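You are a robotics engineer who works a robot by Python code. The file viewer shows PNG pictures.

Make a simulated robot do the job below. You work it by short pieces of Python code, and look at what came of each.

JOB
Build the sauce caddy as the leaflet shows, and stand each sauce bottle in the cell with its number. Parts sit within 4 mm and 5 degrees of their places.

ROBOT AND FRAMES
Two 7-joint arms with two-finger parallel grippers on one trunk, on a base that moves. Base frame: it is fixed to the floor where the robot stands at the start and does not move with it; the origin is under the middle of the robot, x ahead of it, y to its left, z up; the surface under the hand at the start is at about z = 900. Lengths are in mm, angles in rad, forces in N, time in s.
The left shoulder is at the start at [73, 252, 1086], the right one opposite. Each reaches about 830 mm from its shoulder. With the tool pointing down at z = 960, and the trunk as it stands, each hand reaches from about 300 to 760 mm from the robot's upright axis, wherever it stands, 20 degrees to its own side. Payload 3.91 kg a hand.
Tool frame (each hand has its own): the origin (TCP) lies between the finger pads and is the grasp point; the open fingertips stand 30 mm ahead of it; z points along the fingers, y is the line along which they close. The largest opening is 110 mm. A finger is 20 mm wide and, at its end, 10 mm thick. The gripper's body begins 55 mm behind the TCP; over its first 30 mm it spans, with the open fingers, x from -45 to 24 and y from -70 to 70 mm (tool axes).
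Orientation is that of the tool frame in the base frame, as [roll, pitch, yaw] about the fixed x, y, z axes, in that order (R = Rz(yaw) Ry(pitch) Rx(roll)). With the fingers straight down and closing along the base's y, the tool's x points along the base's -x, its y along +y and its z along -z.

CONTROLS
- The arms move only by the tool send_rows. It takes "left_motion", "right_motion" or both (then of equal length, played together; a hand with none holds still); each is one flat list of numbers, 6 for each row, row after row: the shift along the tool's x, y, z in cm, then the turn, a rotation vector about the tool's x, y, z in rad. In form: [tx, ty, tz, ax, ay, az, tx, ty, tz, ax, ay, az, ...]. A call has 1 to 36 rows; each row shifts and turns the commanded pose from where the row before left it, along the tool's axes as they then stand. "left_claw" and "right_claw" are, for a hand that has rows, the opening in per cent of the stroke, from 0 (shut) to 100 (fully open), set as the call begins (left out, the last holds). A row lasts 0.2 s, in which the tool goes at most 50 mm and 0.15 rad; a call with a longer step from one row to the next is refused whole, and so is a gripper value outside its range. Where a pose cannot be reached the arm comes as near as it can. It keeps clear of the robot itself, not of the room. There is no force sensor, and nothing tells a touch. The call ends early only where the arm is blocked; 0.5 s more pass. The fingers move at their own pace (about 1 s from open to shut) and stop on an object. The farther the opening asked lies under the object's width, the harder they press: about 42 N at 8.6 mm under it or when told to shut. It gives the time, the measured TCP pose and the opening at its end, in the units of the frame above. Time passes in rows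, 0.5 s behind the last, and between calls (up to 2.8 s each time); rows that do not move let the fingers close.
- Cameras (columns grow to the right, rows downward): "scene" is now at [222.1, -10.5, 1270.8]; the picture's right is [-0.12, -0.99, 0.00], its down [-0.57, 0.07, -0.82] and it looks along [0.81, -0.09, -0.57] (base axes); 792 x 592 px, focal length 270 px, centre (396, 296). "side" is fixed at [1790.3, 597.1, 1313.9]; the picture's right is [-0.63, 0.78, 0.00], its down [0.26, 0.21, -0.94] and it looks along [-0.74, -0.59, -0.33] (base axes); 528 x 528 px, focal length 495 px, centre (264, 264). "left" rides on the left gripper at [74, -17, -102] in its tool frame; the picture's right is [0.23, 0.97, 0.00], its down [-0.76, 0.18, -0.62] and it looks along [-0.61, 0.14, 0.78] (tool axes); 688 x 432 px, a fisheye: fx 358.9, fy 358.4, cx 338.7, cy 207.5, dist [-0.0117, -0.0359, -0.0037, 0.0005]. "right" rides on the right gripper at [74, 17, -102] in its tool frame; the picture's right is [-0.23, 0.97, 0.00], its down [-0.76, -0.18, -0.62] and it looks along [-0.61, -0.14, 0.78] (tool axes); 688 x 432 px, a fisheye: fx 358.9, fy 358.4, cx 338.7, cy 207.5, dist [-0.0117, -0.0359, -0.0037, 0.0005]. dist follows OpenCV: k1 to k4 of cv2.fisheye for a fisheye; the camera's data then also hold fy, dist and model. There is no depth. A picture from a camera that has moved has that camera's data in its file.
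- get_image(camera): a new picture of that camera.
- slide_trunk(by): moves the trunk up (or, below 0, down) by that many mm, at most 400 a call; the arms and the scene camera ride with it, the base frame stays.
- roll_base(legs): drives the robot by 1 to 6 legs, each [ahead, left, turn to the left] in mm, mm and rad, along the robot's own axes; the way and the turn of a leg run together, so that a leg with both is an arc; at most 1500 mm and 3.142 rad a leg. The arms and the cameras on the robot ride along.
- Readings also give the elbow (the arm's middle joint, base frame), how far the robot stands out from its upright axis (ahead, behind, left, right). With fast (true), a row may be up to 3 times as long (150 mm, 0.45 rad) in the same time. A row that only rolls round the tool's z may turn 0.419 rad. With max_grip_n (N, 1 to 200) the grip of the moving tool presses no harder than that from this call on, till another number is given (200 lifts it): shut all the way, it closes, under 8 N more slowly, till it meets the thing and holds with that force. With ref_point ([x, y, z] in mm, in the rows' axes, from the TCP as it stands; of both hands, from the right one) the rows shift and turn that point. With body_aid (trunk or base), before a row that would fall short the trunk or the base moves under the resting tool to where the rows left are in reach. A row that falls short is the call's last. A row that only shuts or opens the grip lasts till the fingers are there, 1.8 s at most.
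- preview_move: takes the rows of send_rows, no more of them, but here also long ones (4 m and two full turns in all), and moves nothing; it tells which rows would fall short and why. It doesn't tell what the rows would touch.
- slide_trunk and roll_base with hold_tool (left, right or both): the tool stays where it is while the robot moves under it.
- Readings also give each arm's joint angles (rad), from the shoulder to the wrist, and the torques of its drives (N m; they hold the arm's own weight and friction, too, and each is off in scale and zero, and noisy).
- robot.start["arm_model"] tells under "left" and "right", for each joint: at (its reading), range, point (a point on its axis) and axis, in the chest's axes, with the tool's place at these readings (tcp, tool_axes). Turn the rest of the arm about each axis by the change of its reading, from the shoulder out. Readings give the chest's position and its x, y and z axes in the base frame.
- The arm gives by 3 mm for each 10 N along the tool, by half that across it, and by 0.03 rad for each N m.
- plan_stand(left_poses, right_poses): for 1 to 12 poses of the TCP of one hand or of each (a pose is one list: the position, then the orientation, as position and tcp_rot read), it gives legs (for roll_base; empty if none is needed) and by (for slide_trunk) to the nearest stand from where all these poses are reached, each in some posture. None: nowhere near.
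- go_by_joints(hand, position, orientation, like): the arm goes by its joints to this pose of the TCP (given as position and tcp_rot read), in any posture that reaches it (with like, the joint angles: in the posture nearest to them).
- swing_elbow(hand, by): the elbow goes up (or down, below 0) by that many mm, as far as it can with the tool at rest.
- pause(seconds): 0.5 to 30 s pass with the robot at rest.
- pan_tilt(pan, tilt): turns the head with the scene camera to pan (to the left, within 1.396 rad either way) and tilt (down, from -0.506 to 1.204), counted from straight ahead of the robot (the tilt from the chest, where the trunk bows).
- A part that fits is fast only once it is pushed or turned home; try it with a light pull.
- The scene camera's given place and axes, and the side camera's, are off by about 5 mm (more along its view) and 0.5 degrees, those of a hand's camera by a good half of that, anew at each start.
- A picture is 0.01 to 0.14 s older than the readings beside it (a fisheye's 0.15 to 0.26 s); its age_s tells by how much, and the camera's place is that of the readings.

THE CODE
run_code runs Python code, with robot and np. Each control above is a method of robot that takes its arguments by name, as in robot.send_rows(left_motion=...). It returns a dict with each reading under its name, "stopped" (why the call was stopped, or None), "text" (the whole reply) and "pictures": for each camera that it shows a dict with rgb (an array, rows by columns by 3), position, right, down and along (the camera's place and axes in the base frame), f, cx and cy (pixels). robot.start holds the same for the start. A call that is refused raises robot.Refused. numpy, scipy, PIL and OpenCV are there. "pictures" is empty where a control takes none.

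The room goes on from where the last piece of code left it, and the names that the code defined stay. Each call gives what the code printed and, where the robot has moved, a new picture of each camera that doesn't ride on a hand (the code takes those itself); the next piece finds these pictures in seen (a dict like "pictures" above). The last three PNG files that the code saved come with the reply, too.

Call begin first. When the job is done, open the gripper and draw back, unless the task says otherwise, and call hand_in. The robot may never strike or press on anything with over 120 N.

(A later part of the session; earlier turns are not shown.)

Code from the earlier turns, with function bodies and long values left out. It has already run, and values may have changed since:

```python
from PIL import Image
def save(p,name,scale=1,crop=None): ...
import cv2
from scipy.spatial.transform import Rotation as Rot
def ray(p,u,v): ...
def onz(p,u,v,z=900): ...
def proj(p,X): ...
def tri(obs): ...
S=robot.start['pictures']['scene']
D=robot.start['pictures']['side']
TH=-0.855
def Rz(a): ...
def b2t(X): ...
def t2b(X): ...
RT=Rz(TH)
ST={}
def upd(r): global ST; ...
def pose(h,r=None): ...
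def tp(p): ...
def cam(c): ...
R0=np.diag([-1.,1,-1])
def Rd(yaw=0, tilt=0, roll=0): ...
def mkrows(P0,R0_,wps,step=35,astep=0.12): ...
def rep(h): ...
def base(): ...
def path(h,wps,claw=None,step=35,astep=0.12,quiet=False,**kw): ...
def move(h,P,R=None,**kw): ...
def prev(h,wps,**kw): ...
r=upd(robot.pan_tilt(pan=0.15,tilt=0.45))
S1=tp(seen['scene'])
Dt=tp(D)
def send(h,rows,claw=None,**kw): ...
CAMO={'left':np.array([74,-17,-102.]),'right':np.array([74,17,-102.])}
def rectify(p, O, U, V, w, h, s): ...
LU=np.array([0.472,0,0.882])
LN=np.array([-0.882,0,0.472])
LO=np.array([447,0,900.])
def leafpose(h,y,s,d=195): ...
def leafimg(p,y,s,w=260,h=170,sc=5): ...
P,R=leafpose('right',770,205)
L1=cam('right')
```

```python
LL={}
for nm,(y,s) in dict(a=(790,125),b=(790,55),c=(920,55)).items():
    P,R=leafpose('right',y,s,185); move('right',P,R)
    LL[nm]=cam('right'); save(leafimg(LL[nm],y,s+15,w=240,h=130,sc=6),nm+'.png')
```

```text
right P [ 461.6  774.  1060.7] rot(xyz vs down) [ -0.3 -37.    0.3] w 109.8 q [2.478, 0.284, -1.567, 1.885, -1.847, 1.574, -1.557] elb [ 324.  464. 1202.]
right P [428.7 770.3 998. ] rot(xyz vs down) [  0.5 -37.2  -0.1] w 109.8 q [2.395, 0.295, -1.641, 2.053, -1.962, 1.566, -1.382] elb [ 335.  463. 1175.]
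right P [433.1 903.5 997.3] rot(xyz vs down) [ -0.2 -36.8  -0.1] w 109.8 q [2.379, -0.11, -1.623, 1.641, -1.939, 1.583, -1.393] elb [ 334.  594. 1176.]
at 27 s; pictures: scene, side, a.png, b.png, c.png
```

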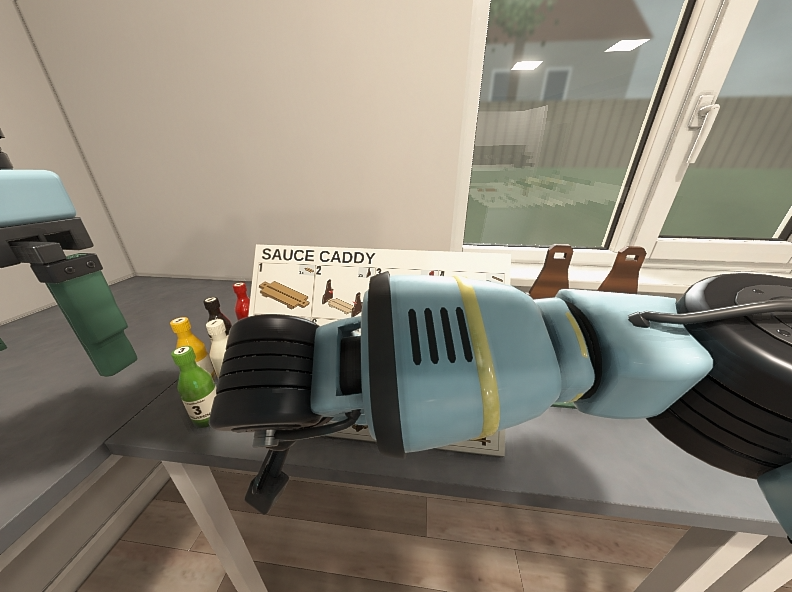

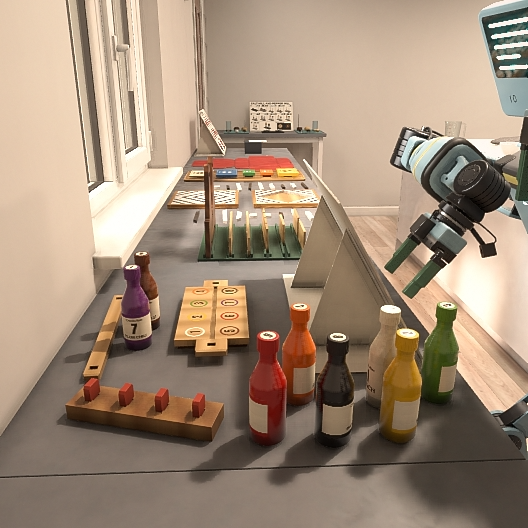

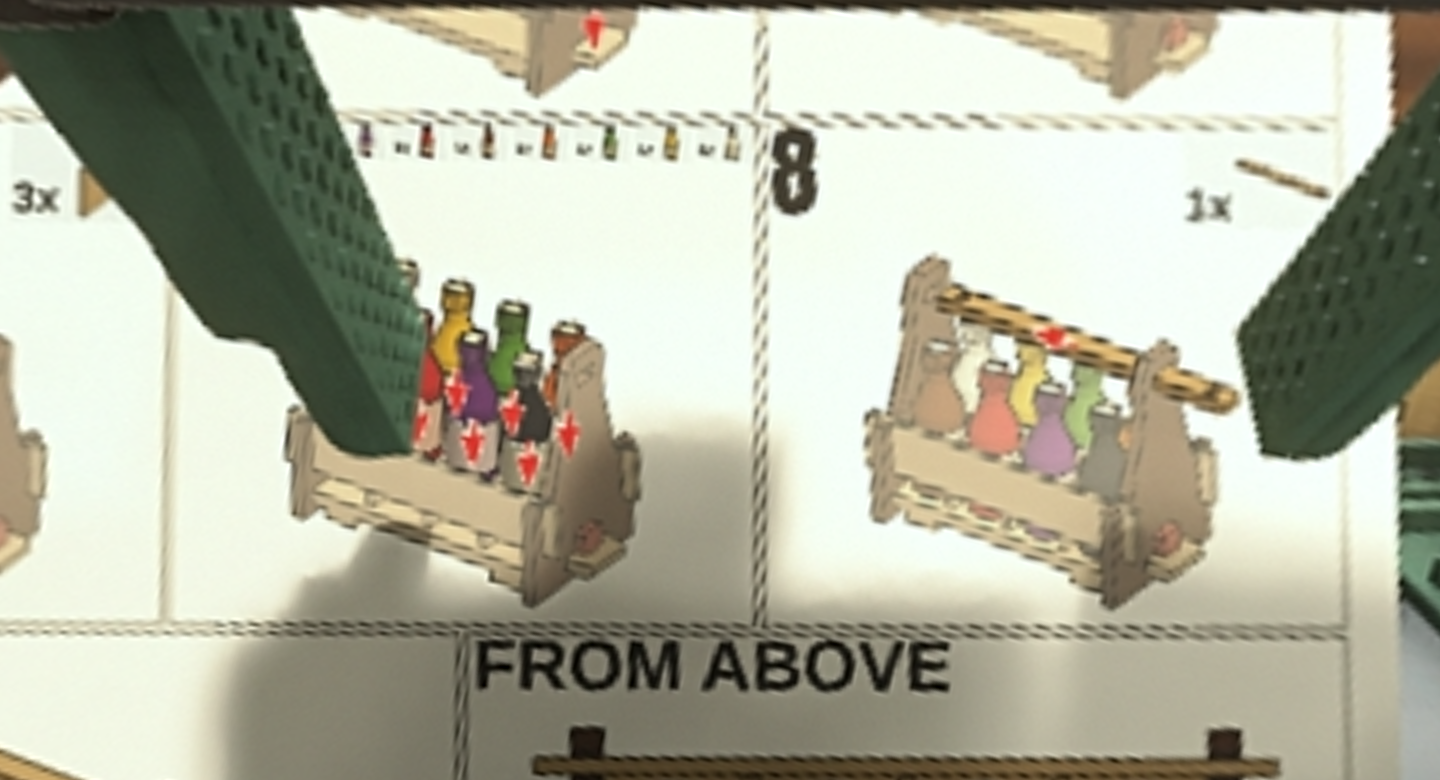

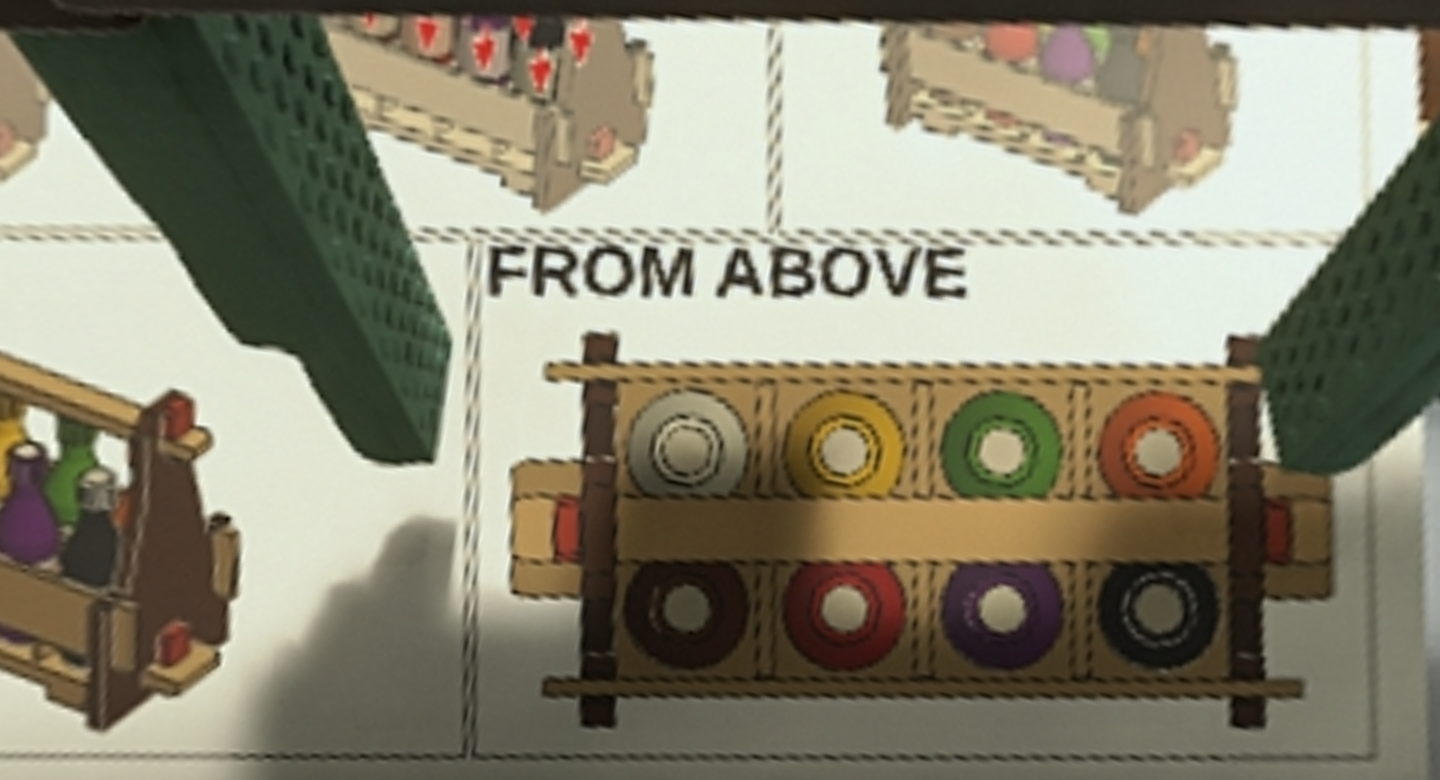

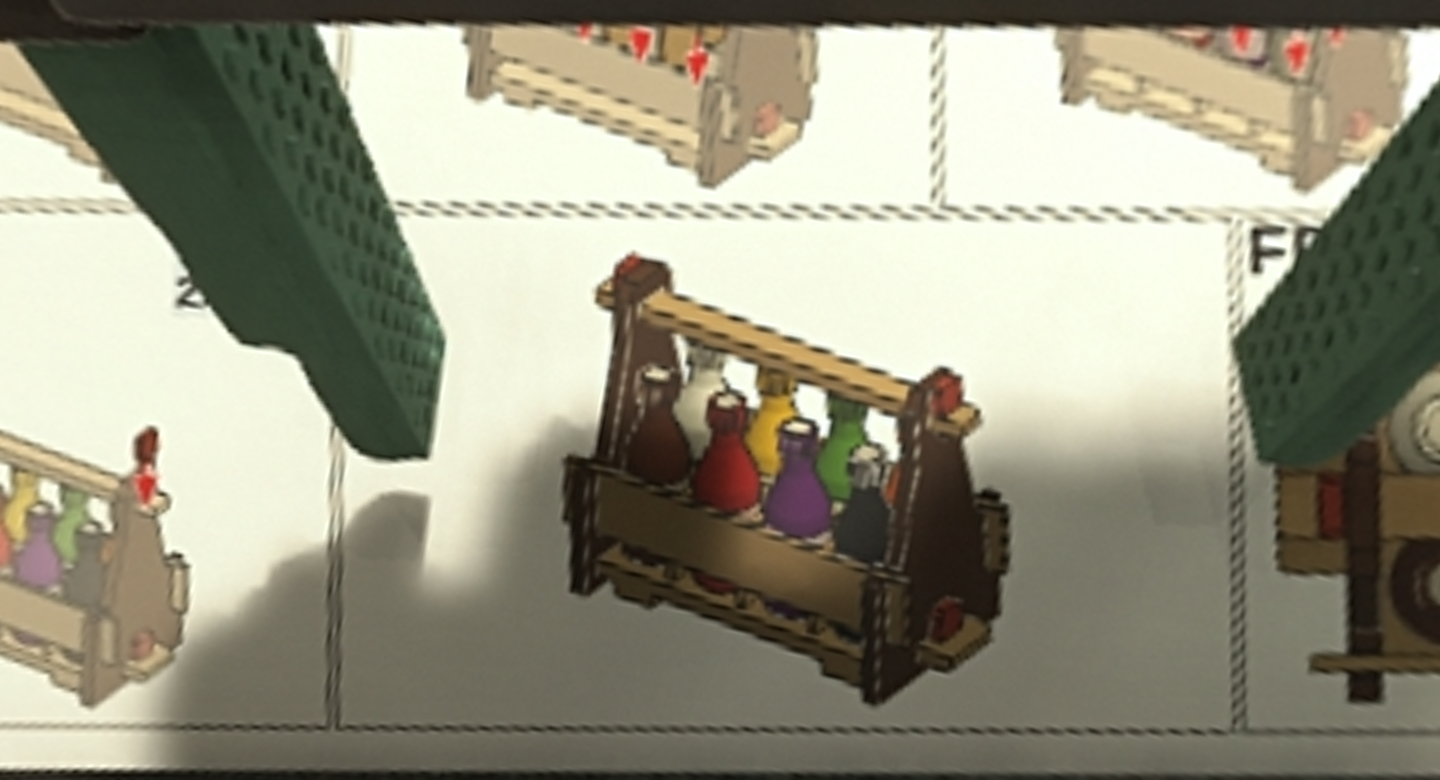

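```python
path('right',[([410,780,1030],None),([380,520,1120],Rd(0,15))])
path('left',[([400,1040,1170],Rd(0,37))])
for nm,(y,s) in dict(d=(995,210),e=(995,130)).items():
    P,R=leafpose('left',y,s,185); move('left',P,R)
    LL[nm]=cam('left'); save(leafimg(LL[nm],y,s+15,w=240,h=130,sc=6),nm+'.png')
```

```text
right P [ 379.7  521.2 1118.8] rot(xyz vs down) [  0.2 -15.2   0.1] w 109.8 q [2.525, 0.993, -1.349, 2.068, -1.318, 1.829, -2.04] elb [ 201.  271. 1178.]
left P [ 400.1 1037.6 1170.1] rot(xyz vs down) [  0.  -37.1   0. ] w 109.8 q [2.719, 1.026, -1.421, 2.173, -1.522, 1.689, -1.981] elb [ 191. 1308. 1203.]
left P [ 502.9 1014.7 1134. ] rot(xyz vs down) [  0.1 -37.    0. ] w 109.8 q [2.58, 0.864, -1.52, 1.923, -1.71, 1.541, -2.07] elb [ 244. 1268. 1193.]
left P [ 466.2 1010.2 1065.3] rot(xyz vs down) [  0.1 -37.1   0. ] w 109.8 q [2.506, 0.956, -1.592, 2.175, -1.82, 1.478, -1.897] elb [ 229. 1289. 1171.]
at 34 s; pictures: scene, side, d.png, e.png
```

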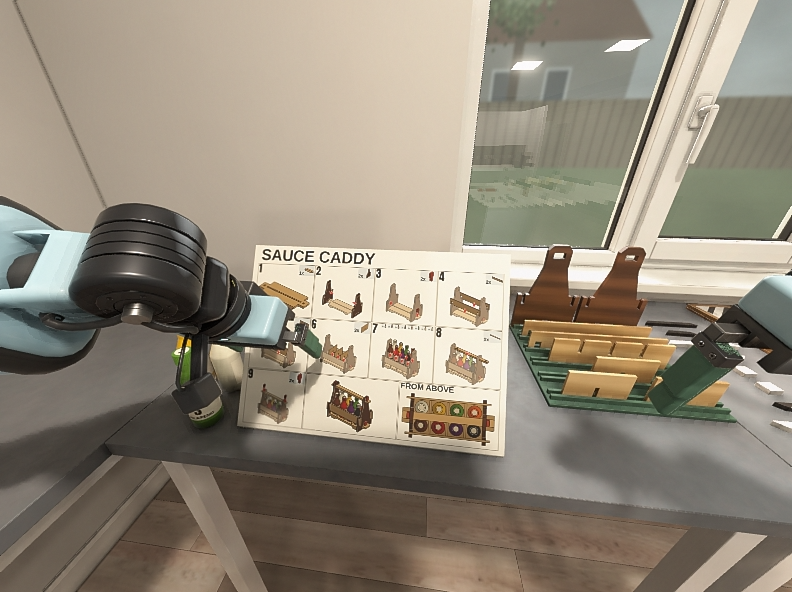

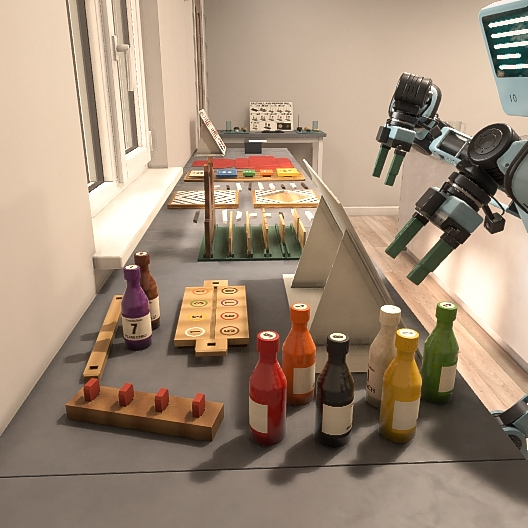

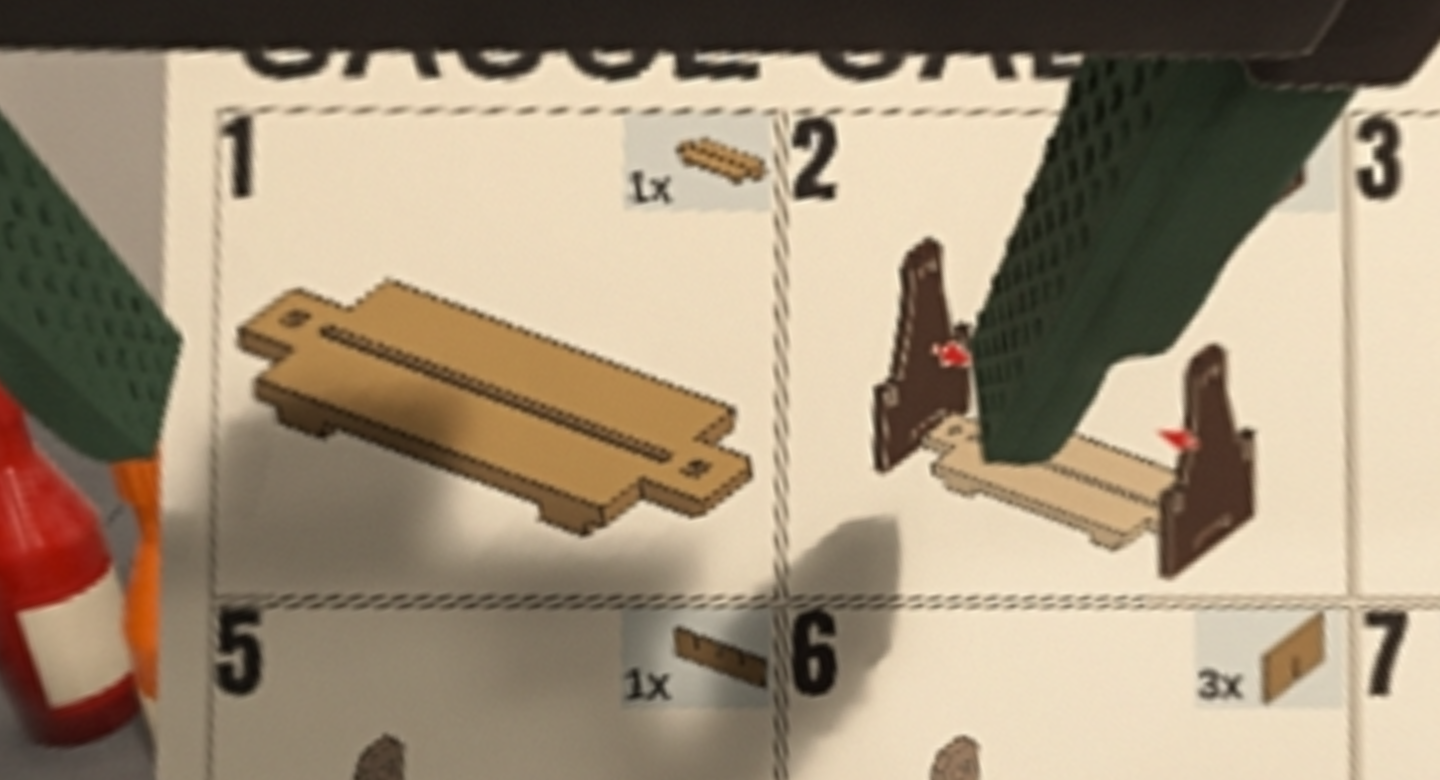

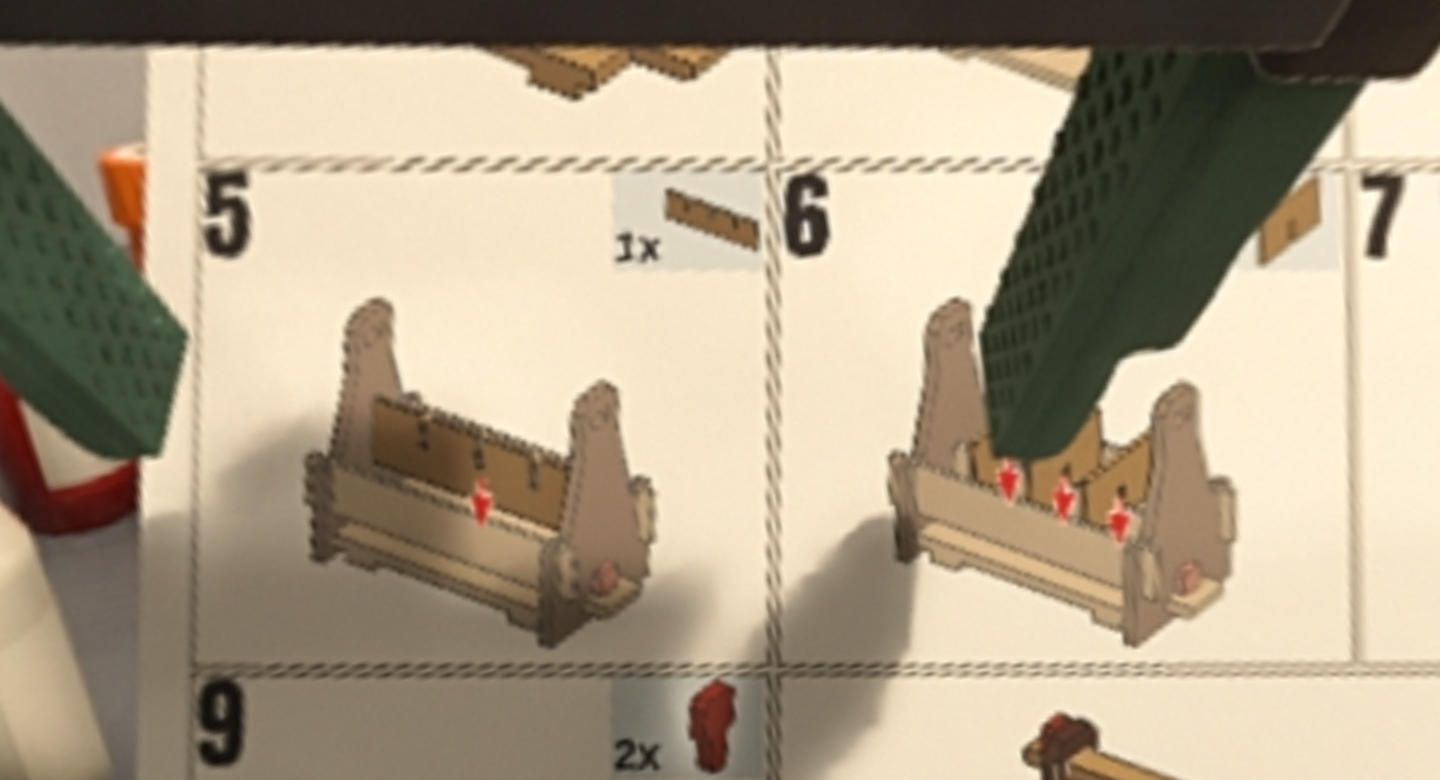

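```python
path('left',[([420,1030,1150],None),([380,1090,1200],Rd(0,15))])
r=upd(robot.slide_trunk(by=160)); print(r['text'])
base();rep('left');rep('right')
for y in (700,800,900,1000):
    o,d=ray(Dt,495,412); print(o+d*(y-o[1])/d[1])
```

```text
left P [ 378.8 1090.7 1202.1] rot(xyz vs down) [  0.  -15.1  -0.4] w 109.8 q [2.77, 1.012, -1.422, 1.864, -1.204, 1.967, -2.192] elb [ 182. 1302. 1214.]
time_s: 38.8
left_position: [1074.4, 428.3, 1359.8]
left_tcp_rot: [-3.14, 0.263, 2.279]
left_width: 109.8
left_joint angles: [2.143, 0.897, -1.251, 1.677, -1.407, 2.004, -2.302]
left_joint torques: [14.84, -2.33, 7.8, -2.53, -0.14, -0.1, 0.02]
left_elbow: [1079.5, 711.8, 1359.9]
right_position: [643.5, 52.5, 1279.7]
right_tcp_rot: [-3.141, 0.263, 2.292]
right_width: 109.8
right_joint angles: [1.82, 0.836, -1.051, 1.855, -1.557, 1.983, -2.164]
right_joint torques: [14.74, -0.17, 7.53, -1.45, 0.03, -0.1, 0.04]
right_elbow: [354.5, 57.8, 1294.9]
trunk travel left (down, up): [-510.0, 4.0]
robot x, y, heading: [558.9, 558.9, -0.871]
stands out: [465.0, 280.0, 570.0, 559.0]
chest position: [554.6, 564.8, 1257.9]
chest axes: [[0.6383, -0.7562, -0.1439], [0.7642, 0.645, 0.0], [0.0928, -0.1099, 0.9896]]
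head pan, tilt: [0.148, 0.449]
base [-55.  788.5] hd -0.016 trunk [-510.0, 4.0] chest [ -62.  789. 1258.] head [0.148, 0.449] t 38.8
left P [ 381.9 1091.8 1359.8] rot(xyz vs down) [ -0.1 -15.1  -0.4] w 109.8 q [2.143, 0.897, -1.251, 1.677, -1.407, 2.004, -2.302] elb [ 171. 1282. 1360.]
right P [ 382.7  520.  1279.7] rot(xyz vs down) [ -0.  -15.1   0.3] w 109.8 q [1.82, 0.836, -1.051, 1.855, -1.557, 1.983, -2.164] elb [ 189.  305. 1295.]
[ 90.77 700.   533.55]
[151.52 800.   608.39]
[212.28 900.   683.22]
[ 273.03 1000.    758.06]
at 39 s; pictures: scene, side
```

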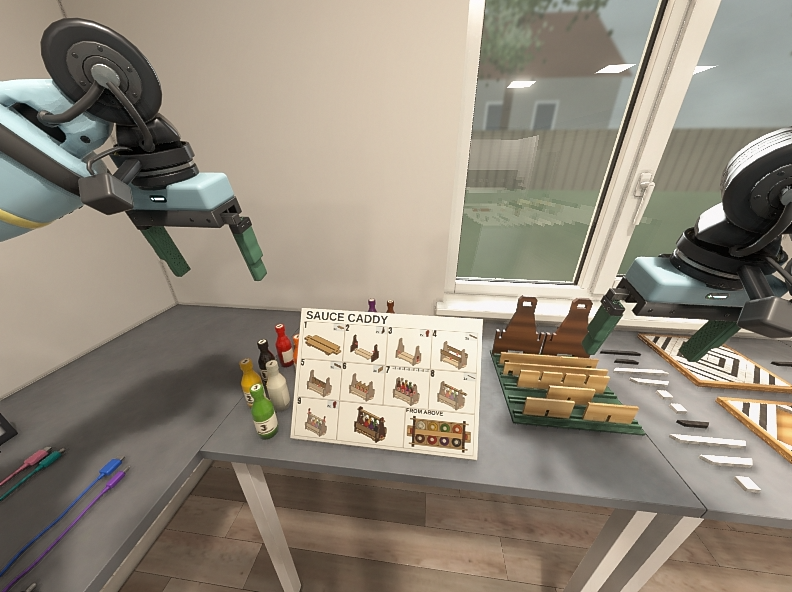

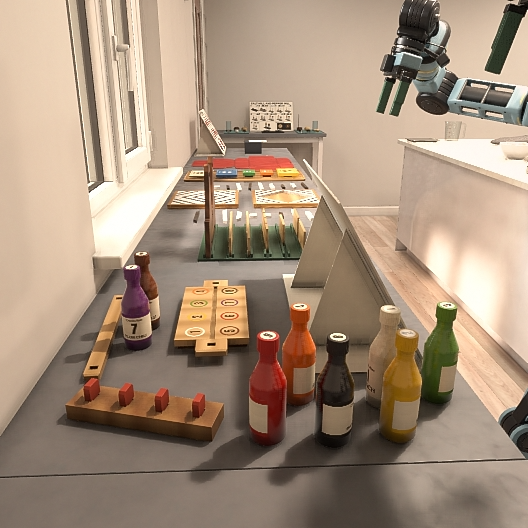

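```python
wp=[([250,250,1200],Rd(45,0)),([120,200,1150],Rd(90,25))]
prev('right',wp)
path('right',wp)
p=cam('right');save(p,'r.png')
save(rectify(p,[-450,788,1300],[1,0,0],[0,0,-1],1000,1300,0.7),'a.png')
```

```text
right hand would fall short: row 5, 6, 7, 8, 9, 10, 11, 12, 13 (row 5: joint 7 at its end (1 is at the shoulder); short by 33.0 mm and 0.087 rad; another posture of the arm reaches the last pose; with body_aid the robot looks for a place from which the rows are in reach)
!! None ['right hand out of reach, approached as far as the arm can: row 6 (row 6: joint 6, 7 at its end (1 is at the shoulder); short by 14.0 mm and 0.035 rad)']
right P [ 298.   354.2 1232.8] rot(xyz vs down) [-1.2 -5.5 28.2] w 109.8 q [1.567, 1.325, -0.878, 1.937, -1.426, 2.011, -3.014] elb [  51.  220. 1261.]
at 41 s; pictures: scene, side, r.png, a.png
```

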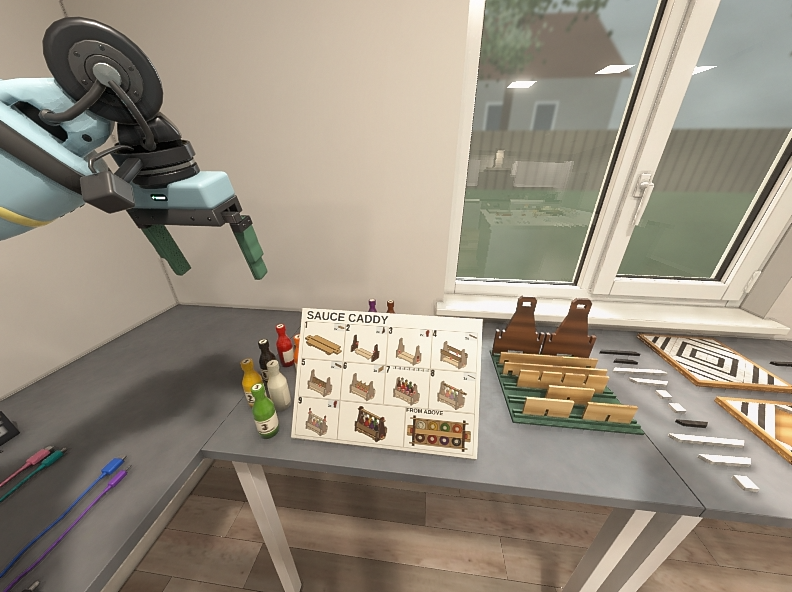

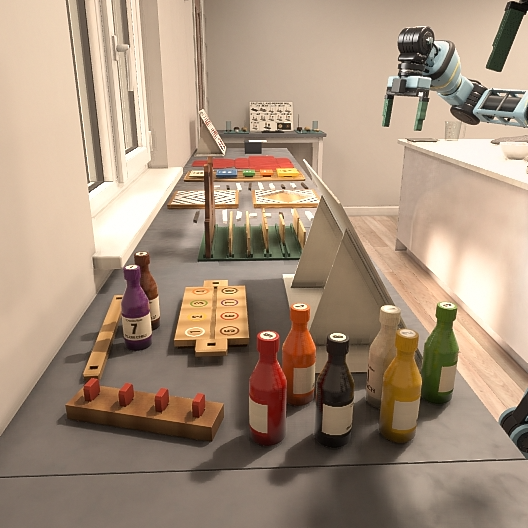

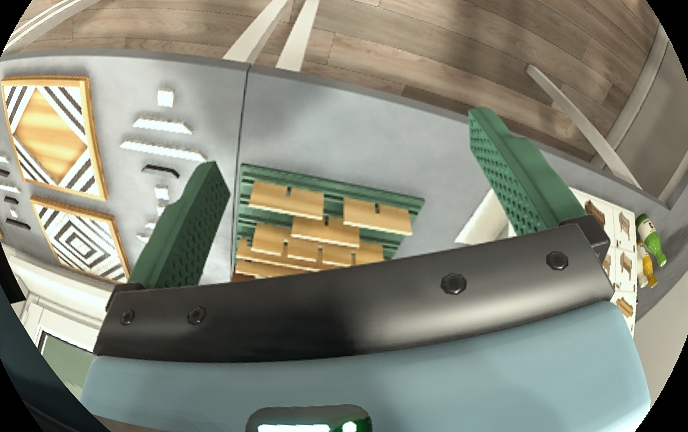

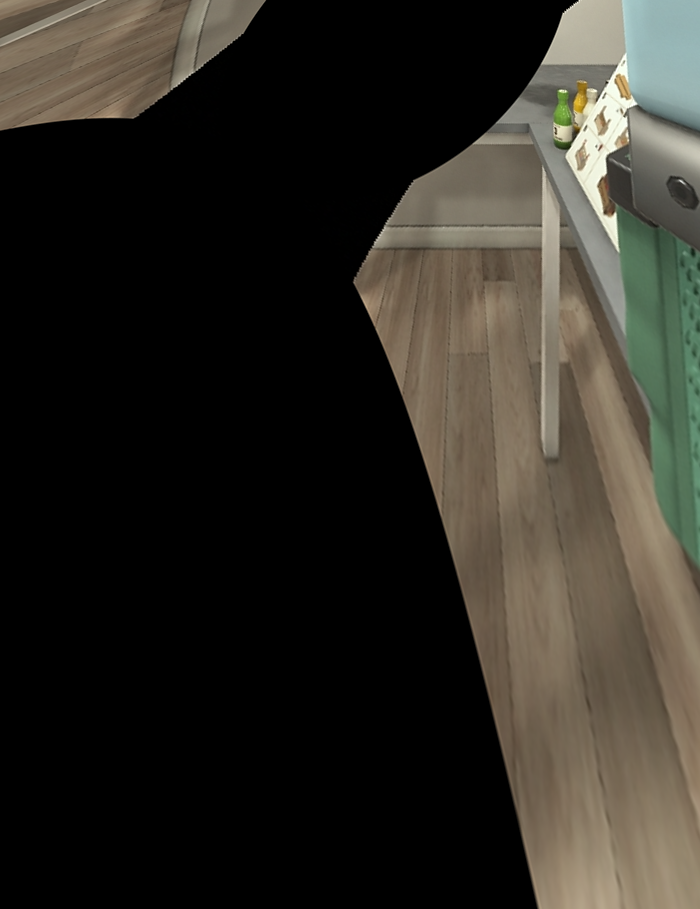

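```python
AM=robot.start['arm_model']
def chest(r=None):
    r=r or ST
    return b2t(r['chest position']), RT.T@np.array(r['chest axes']).T
def rodr(a,t):
    K=np.array([[0,-a[2],a[1]],[a[2],0,-a[0]],[-a[1],a[0],0]]); return np.eye(3)+np.sin(t)*K+(1-np.cos(t))*K@K
AMD={h:dict(at=np.array(m['at']),rng=np.array(m['range']),pt=np.array(m['point']),ax=np.array(m['axis'])/np.linalg.norm(m['axis'],axis=1)[:,None],tcp=np.array(m['tcp']),ta=np.array(m['tool_axes']).T) for h,m in AM.items()}
def fk(h,q,ch=None):
    m=AMD[h]; c,Rc=ch or chest()
    R=Rc.copy();t=c.copy();pts=[];axs=[]
    for i in range(7):
        p=m['pt'][i];a=m['ax'][i]
        pts.append(R@p+t);axs.append(R@a)
        Ri=rodr(a,q[i]-m['at'][i]); t=t+R@(p-Ri@p); R=R@Ri
    return R@m['tcp']+t,R@m['ta'],np.array(pts),np.array(axs)
for h in('left','right'):
    P,R,pts,axs=fk(h,ST[h+'_joint angles']);P1,R1=pose(h)
    print(h,P-P1,Rot.from_matrix(R.T@R1).as_rotvec(),'\n',pts,b2t(ST[h+'_elbow']))
    print(np.linalg.norm(np.diff(np.vstack([pts,P]),axis=0),axis=1))
    P,R,pts,axs=fk(h,np.zeros(7),(np.zeros(3),np.eye(3)));print(P,R,pts,axs)
wp=[([200,300,1150],Rd(0,0,0)),([100,300,1150],Rd(-20,-10,-45))]
prev('right',wp)
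print(Rd(0,0,-45)[:,2])
```

```text
left [-0.18 -0.77 -1.28] [ 0. -0.  0.] 
 [[ -41.65  969.68 1256.54]
 [ -40.61 1039.68 1256.52]
 [  17.25 1116.79 1282.68]
 [ 168.23 1278.48 1361.52]
 [ 233.7  1233.28 1426.5 ]
 [ 332.83 1092.09 1544.39]
 [ 347.1  1091.94 1491.25]] [ 168.22 1281.94 1363.1 ]
[ 70.    99.9  234.84 102.72 208.95  55.02 135.06]
[  20.04  252.03 -830.09] [[-1. -0. -0.]
 [-0.  1.  0.]
 [ 0.  0. -1.]] [[  20.    182.      0.  ]
 [  20.    252.      0.  ]
 [  19.99  252.03  -99.89]
 [  50.02  252.05 -332.8 ]
 [  20.08  252.05 -431.06]
 [  20.02  252.04 -640.01]
 [  20.03  252.05 -695.03]] [[ 0. -1.  0.]
 [ 1.  0. -0.]
 [-0. -0.  1.]
 [-0. -1. -0.]
 [ 0. -0.  1.]
 [ 0. -1. -0.]
 [ 0. -0.  1.]]
right [ 0.52 -0.54 -0.92] [-0. -0. -0.] 
 [[ -47.03  605.72 1256.61]
 [ -48.06  535.72 1256.62]
 [ -25.43  438.59 1253.26]
 [  52.31  217.03 1261.16]
 [ 135.85  241.94 1315.53]
 [ 281.04  348.95 1421.02]
 [ 286.07  350.3  1366.24]] [  51.16  219.9  1260.6 ]
[ 70.    99.79 234.94 102.74 208.95  55.02 134.98]
[  20.07 -251.97 -830.  ] [[-1. -0.  0.]
 [-0.  1.  0.]
 [-0.  0. -1.]] [[  20.   -182.      0.  ]
 [  20.   -252.      0.  ]
 [  20.03 -251.98  -99.79]
 [  50.02 -251.94 -332.81]
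 [  20.   -251.98 -431.07]
 [  20.02 -252.   -640.01]
 [  20.05 -252.02 -695.03]] [[ 0. -1.  0.]
 [-1.  0. -0.]
 [ 0.  0. -1.]
 [ 0. -1. -0.]
 [-0. -0. -1.]
 [ 0. -1.  0.]
 [ 0.  0. -1.]]
every row is in reach
[ 0.    0.71 -0.71]
at 41 s; pictures: scene, side
```

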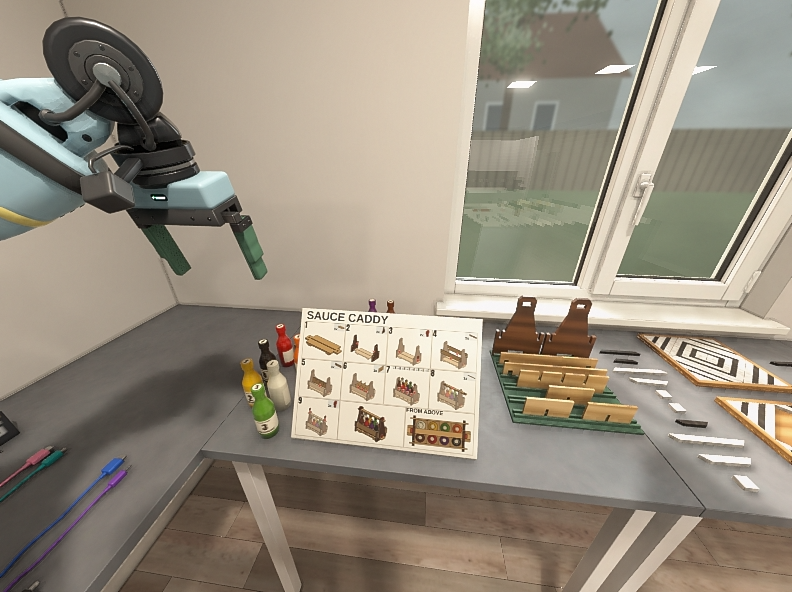

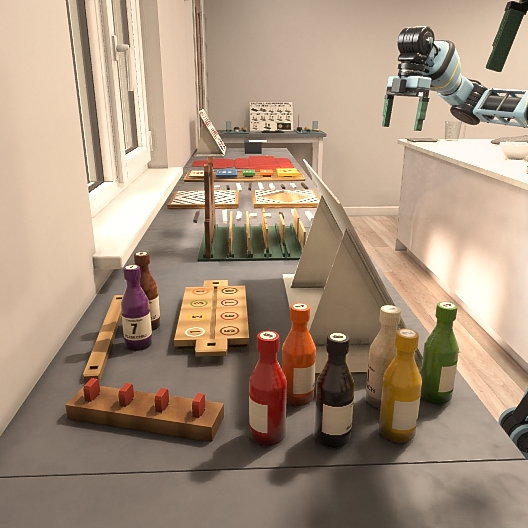

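```python
path('right',wp)
p=cam('right');save(p,'r.png')
im=rectify(p,[-450,700,1300],[1,0,0],[0,0,-1],1000,1300,0.7)
for x in range(-400,550,100): cv2.line(im,(int((x+450)*.7),0),(int((x+450)*.7),909),(255,0,0),1); cv2.putText(im,str(x),(int((x+450)*.7),15),0,0.4,(255,255,0))
for z in range(0,1300,100): cv2.line(im,(0,int((1300-z)*.7)),(700,int((1300-z)*.7)),(255,0,0),1); cv2.putText(im,str(z),(0,int((1300-z)*.7)),0,0.4,(255,255,0))
save(im,'a.png')
```

```text
right P [  97.7  299.1 1147.6] rot(xyz vs down) [ 45.1   9.8 -20.4] w 109.8 q [1.552, 2.203, -1.438, 2.025, -0.682, 1.55, -2.93] elb [-222.  253. 1285.]
at 44 s; pictures: scene, side, r.png, a.png
```

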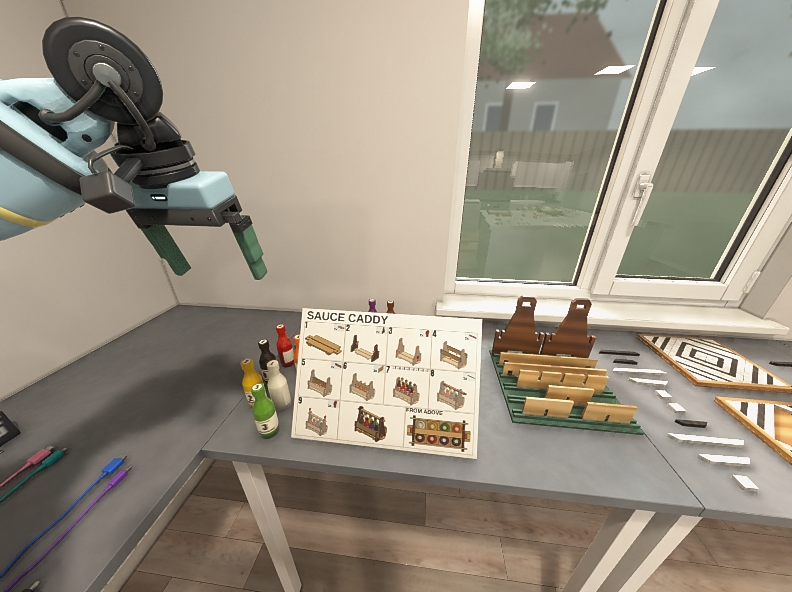

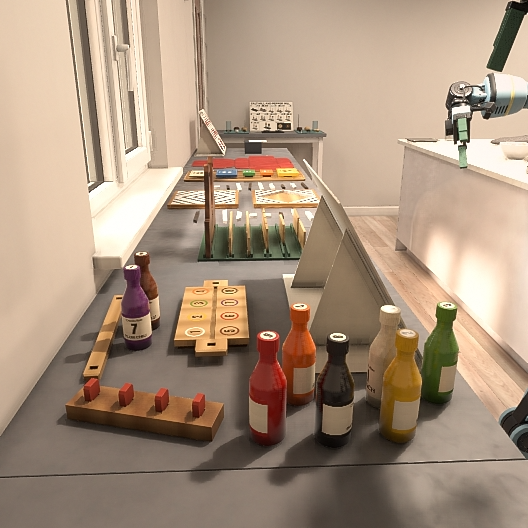

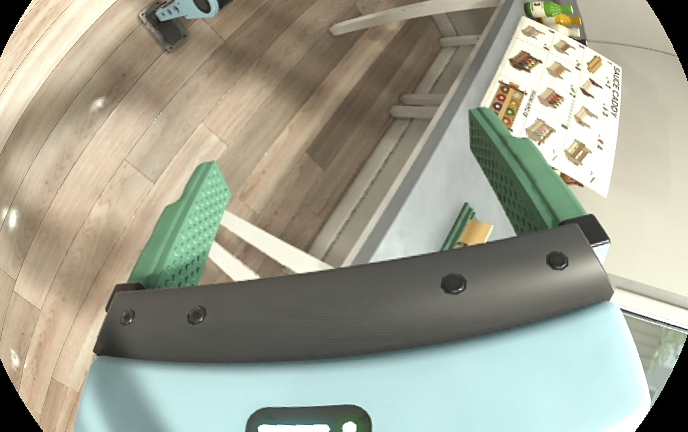

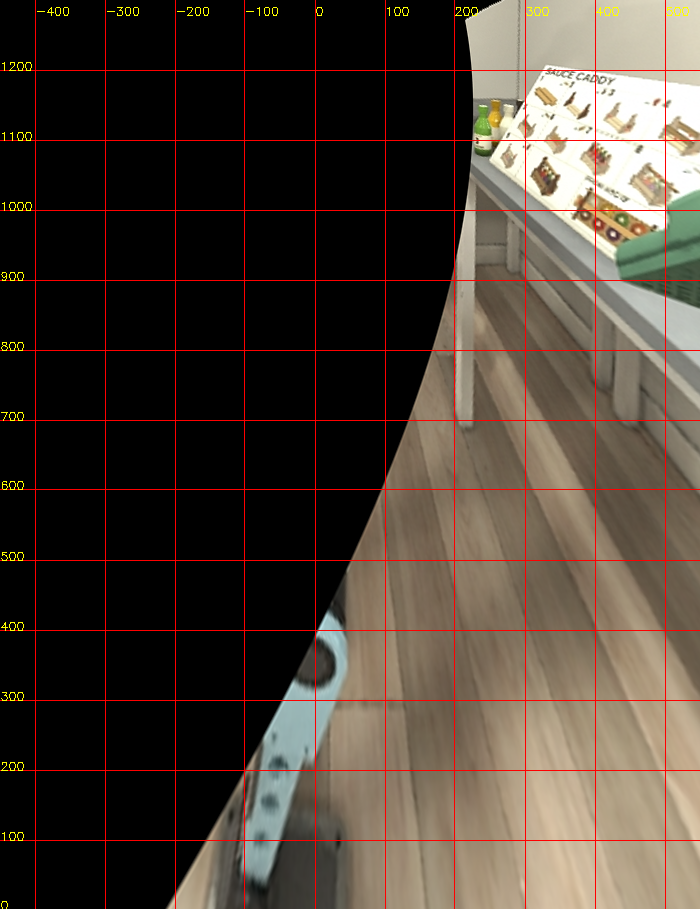

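```python
def prevok(h,wps):
    P,R=pose(h)
    rows=mkrows(P,R,wps,50,0.15)
    if len(rows)>36: rows=mkrows(P,R,wps,100,0.3)
    t=robot.preview_move(**{h+'_motion':[float(x) for rw in rows for x in rw]})['text']
    if 'every row is in reach' not in t: print('PREVIEW:',t)
    return 'every row is in reach' in t
def go(h,wps,**kw):
    if not prevok(h,wps): raise RuntimeError('not in reach')
    return path(h,wps,**kw)
go('right',[([100,330,1120],Rd(-55,-55,-30))])
p=cam('right');save(p,'r.png')
im=rectify(p,[-450,700,1300],[1,0,0],[0,0,-1],1000,1300,0.7)
for x in range(-400,550,100): cv2.line(im,(int((x+450)*.7),0),(int((x+450)*.7),909),(255,0,0),1); cv2.putText(im,str(x),(int((x+450)*.7),15),0,0.4,(255,255,0))
for z in range(0,1300,100): cv2.line(im,(0,int((1300-z)*.7)),(700,int((1300-z)*.7)),(255,0,0),1); cv2.putText(im,str(z),(0,int((1300-z)*.7)),0,0.4,(255,255,0))
save(im,'a.png')
```

```text
right P [  99.5  330.2 1120. ] rot(xyz vs down) [ 29.2  54.8 -55.3] w 109.8 q [1.274, 2.103, -1.484, 1.984, -0.454, 1.515, -2.278] elb [-179.  236. 1319.]
at 46 s; pictures: scene, side, r.png, a.png
```

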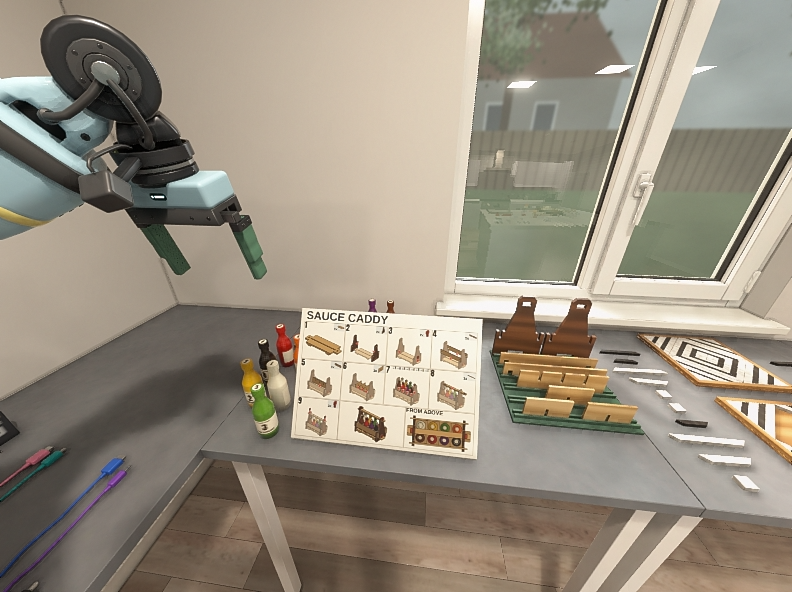

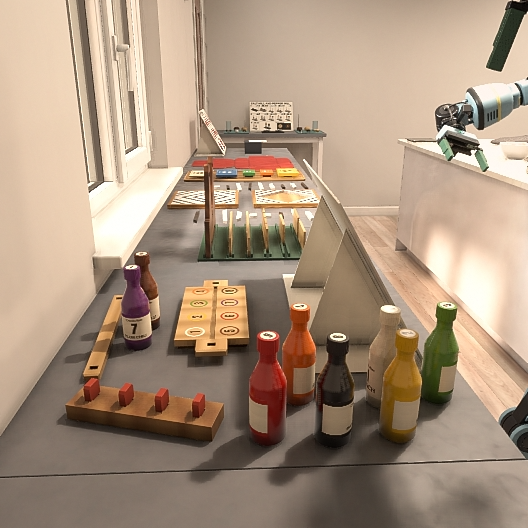

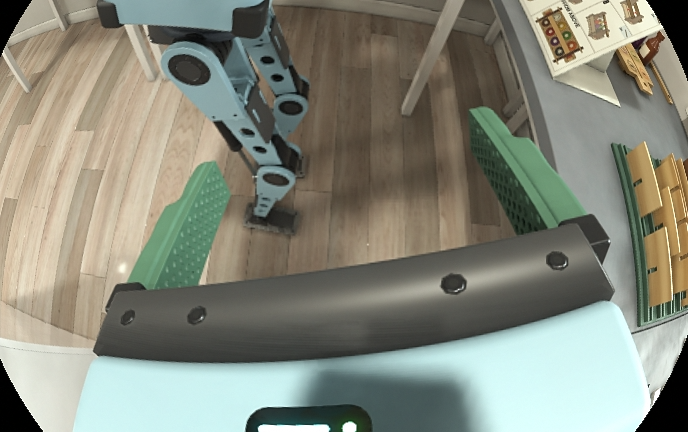

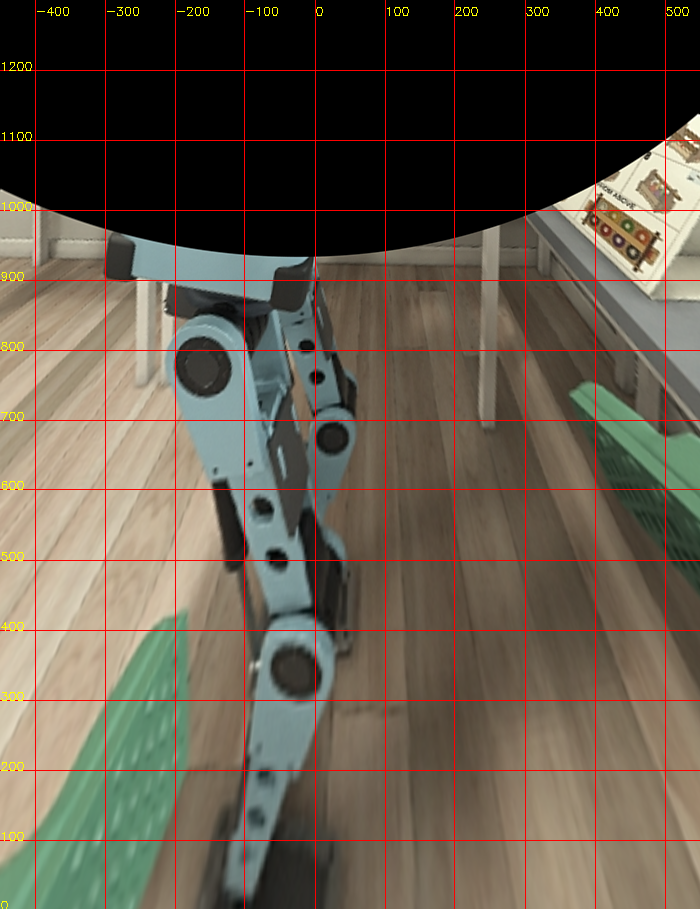

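```python
go('right',[([150,330,1180],Rd(-30,0,0)),([330,480,1300],Rd(-20,15))])
go('left',[([330,1120,1340],Rd(20,15))])
r=upd(robot.roll_base(legs=[[295,0,0.016]]));print(r['stopped']);base();rep('left');rep('right')
r=upd(robot.pan_tilt(pan=0,tilt=0.85));base()
```

```text
right P [ 330.7  478.8 1301.8] rot(xyz vs down) [  0.1 -15.1 -20.1] w 109.8 q [2.206, 1.011, -1.421, 1.969, -1.358, 1.911, -1.829] elb [ 123.  270. 1355.]
left P [ 329.7 1122.7 1338.7] rot(xyz vs down) [ -0.1 -15.   20. ] w 109.8 q [2.248, 1.054, -1.379, 1.89, -1.34, 2.011, -1.906] elb [ 125. 1313. 1360.]
None
base [239.6 785.2] hd 0.006 trunk [-510.0, 4.0] chest [ 231.  786. 1259.] head [0.148, 0.449] t 54.2
left P [ 619.5 1126.1 1338. ] rot(xyz vs down) [ -0.  -14.7  20.8] w 109.8 q [2.244, 1.052, -1.381, 1.888, -1.34, 2.011, -1.911] elb [ 406. 1313. 1361.]
right P [ 631.5  484.4 1301.5] rot(xyz vs down) [  0.  -15.  -19.2] w 109.8 q [2.197, 1.012, -1.426, 1.969, -1.361, 1.906, -1.831] elb [ 430.  269. 1355.]
base [239.8 785.2] hd 0.006 trunk [-510.0, 4.0] chest [ 230.  786. 1259.] head [0.0, 0.848] t 55.5
at 55 s; pictures: scene, side
```

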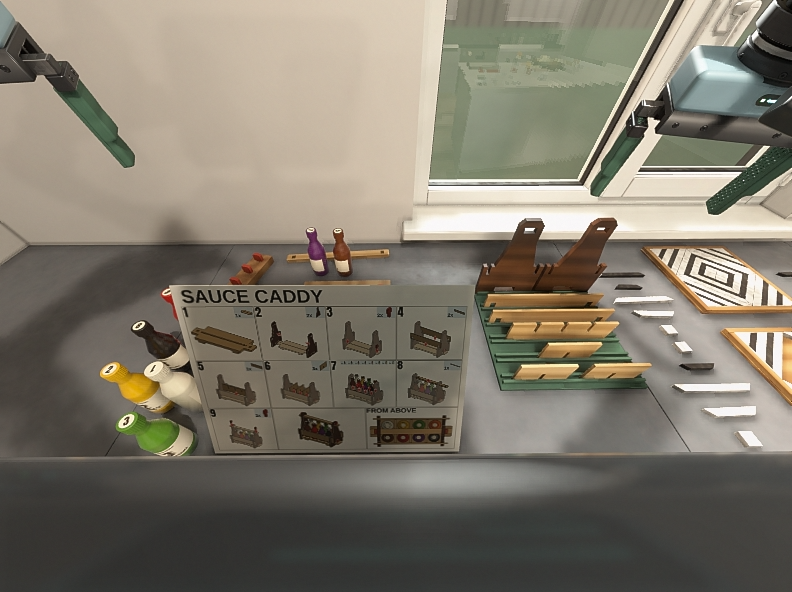

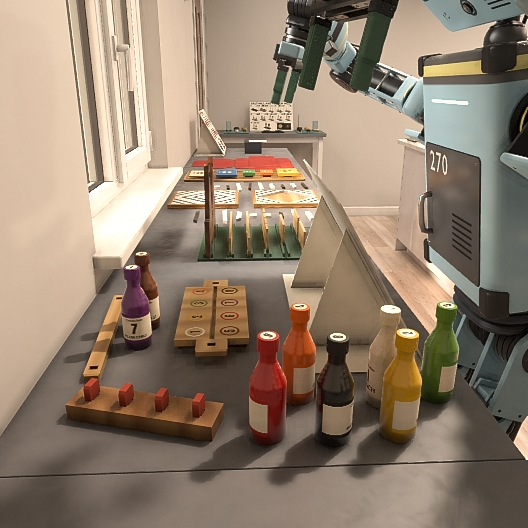

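```python
def grid(im,O,U,V,s,step=50,col=(0,255,255)):
    im=im.copy();h,w=im.shape[:2];O=np.array(O,float)
    for D_,n,ax in((np.array(U,float),w,0),(np.array(V,float),h,1)):
        k=int(np.argmax(abs(D_)));sg=np.sign(D_[k]);a=O[k];b=a+sg*n/s
        for c in np.arange(np.ceil(min(a,b)/step)*step,max(a,b),step):
            i=int(round((c-a)*sg*s))
            if ax==0: cv2.line(im,(i,0),(i,12),col,1);cv2.line(im,(i,h-12),(i,h),col,1);cv2.putText(im,'%d'%c,(i+2,24),0,0.45,col)
            else: cv2.line(im,(0,i),(12,i),col,1);cv2.line(im,(w-12,i),(w,i),col,1);cv2.putText(im,'%d'%c,(14,i+4),0,0.45,col)
    return im
def top(p,x0,x1,y0,y1,z,s=3,step=50):
    O=[x1,y1,z];U=[0,-1,0];V=[-1,0,0]
    return grid(rectify(p,O,U,V,y1-y0,x1-x0,s),O,U,V,s,step)
def up(p,name,s=2):
    im=Image.fromarray(p['rgb'][::-1,::-1]); im.resize((im.width*s,im.height*s),Image.LANCZOS).save(name)
go('left',[([760,960,1230],Rd(0,0))])
go('right',[([620,440,1200],Rd(0,5))])
PA=[cam('left')];PB=[cam('right')]
up(PA[0],'l.png');up(PB[0],'r.png');save(top(PA[0],640,1040,660,1280,925,2),'a.png')
```

```text
left P [ 759.8  960.1 1231.1] rot(xyz vs down) [0.2 0.2 0.1] w 109.8 q [2.072, 0.478, -1.658, 1.316, -1.279, 1.735, -2.297] elb [ 539. 1168. 1365.]
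right P [ 617.5  439.7 1198.2] rot(xyz vs down) [-0.2 -5.   0.1] w 109.8 q [2.028, 1.211, -1.531, 2.046, -1.381, 1.765, -2.286] elb [ 387.  235. 1304.]
at 59 s; pictures: scene, side, l.png, r.png, a.png
```

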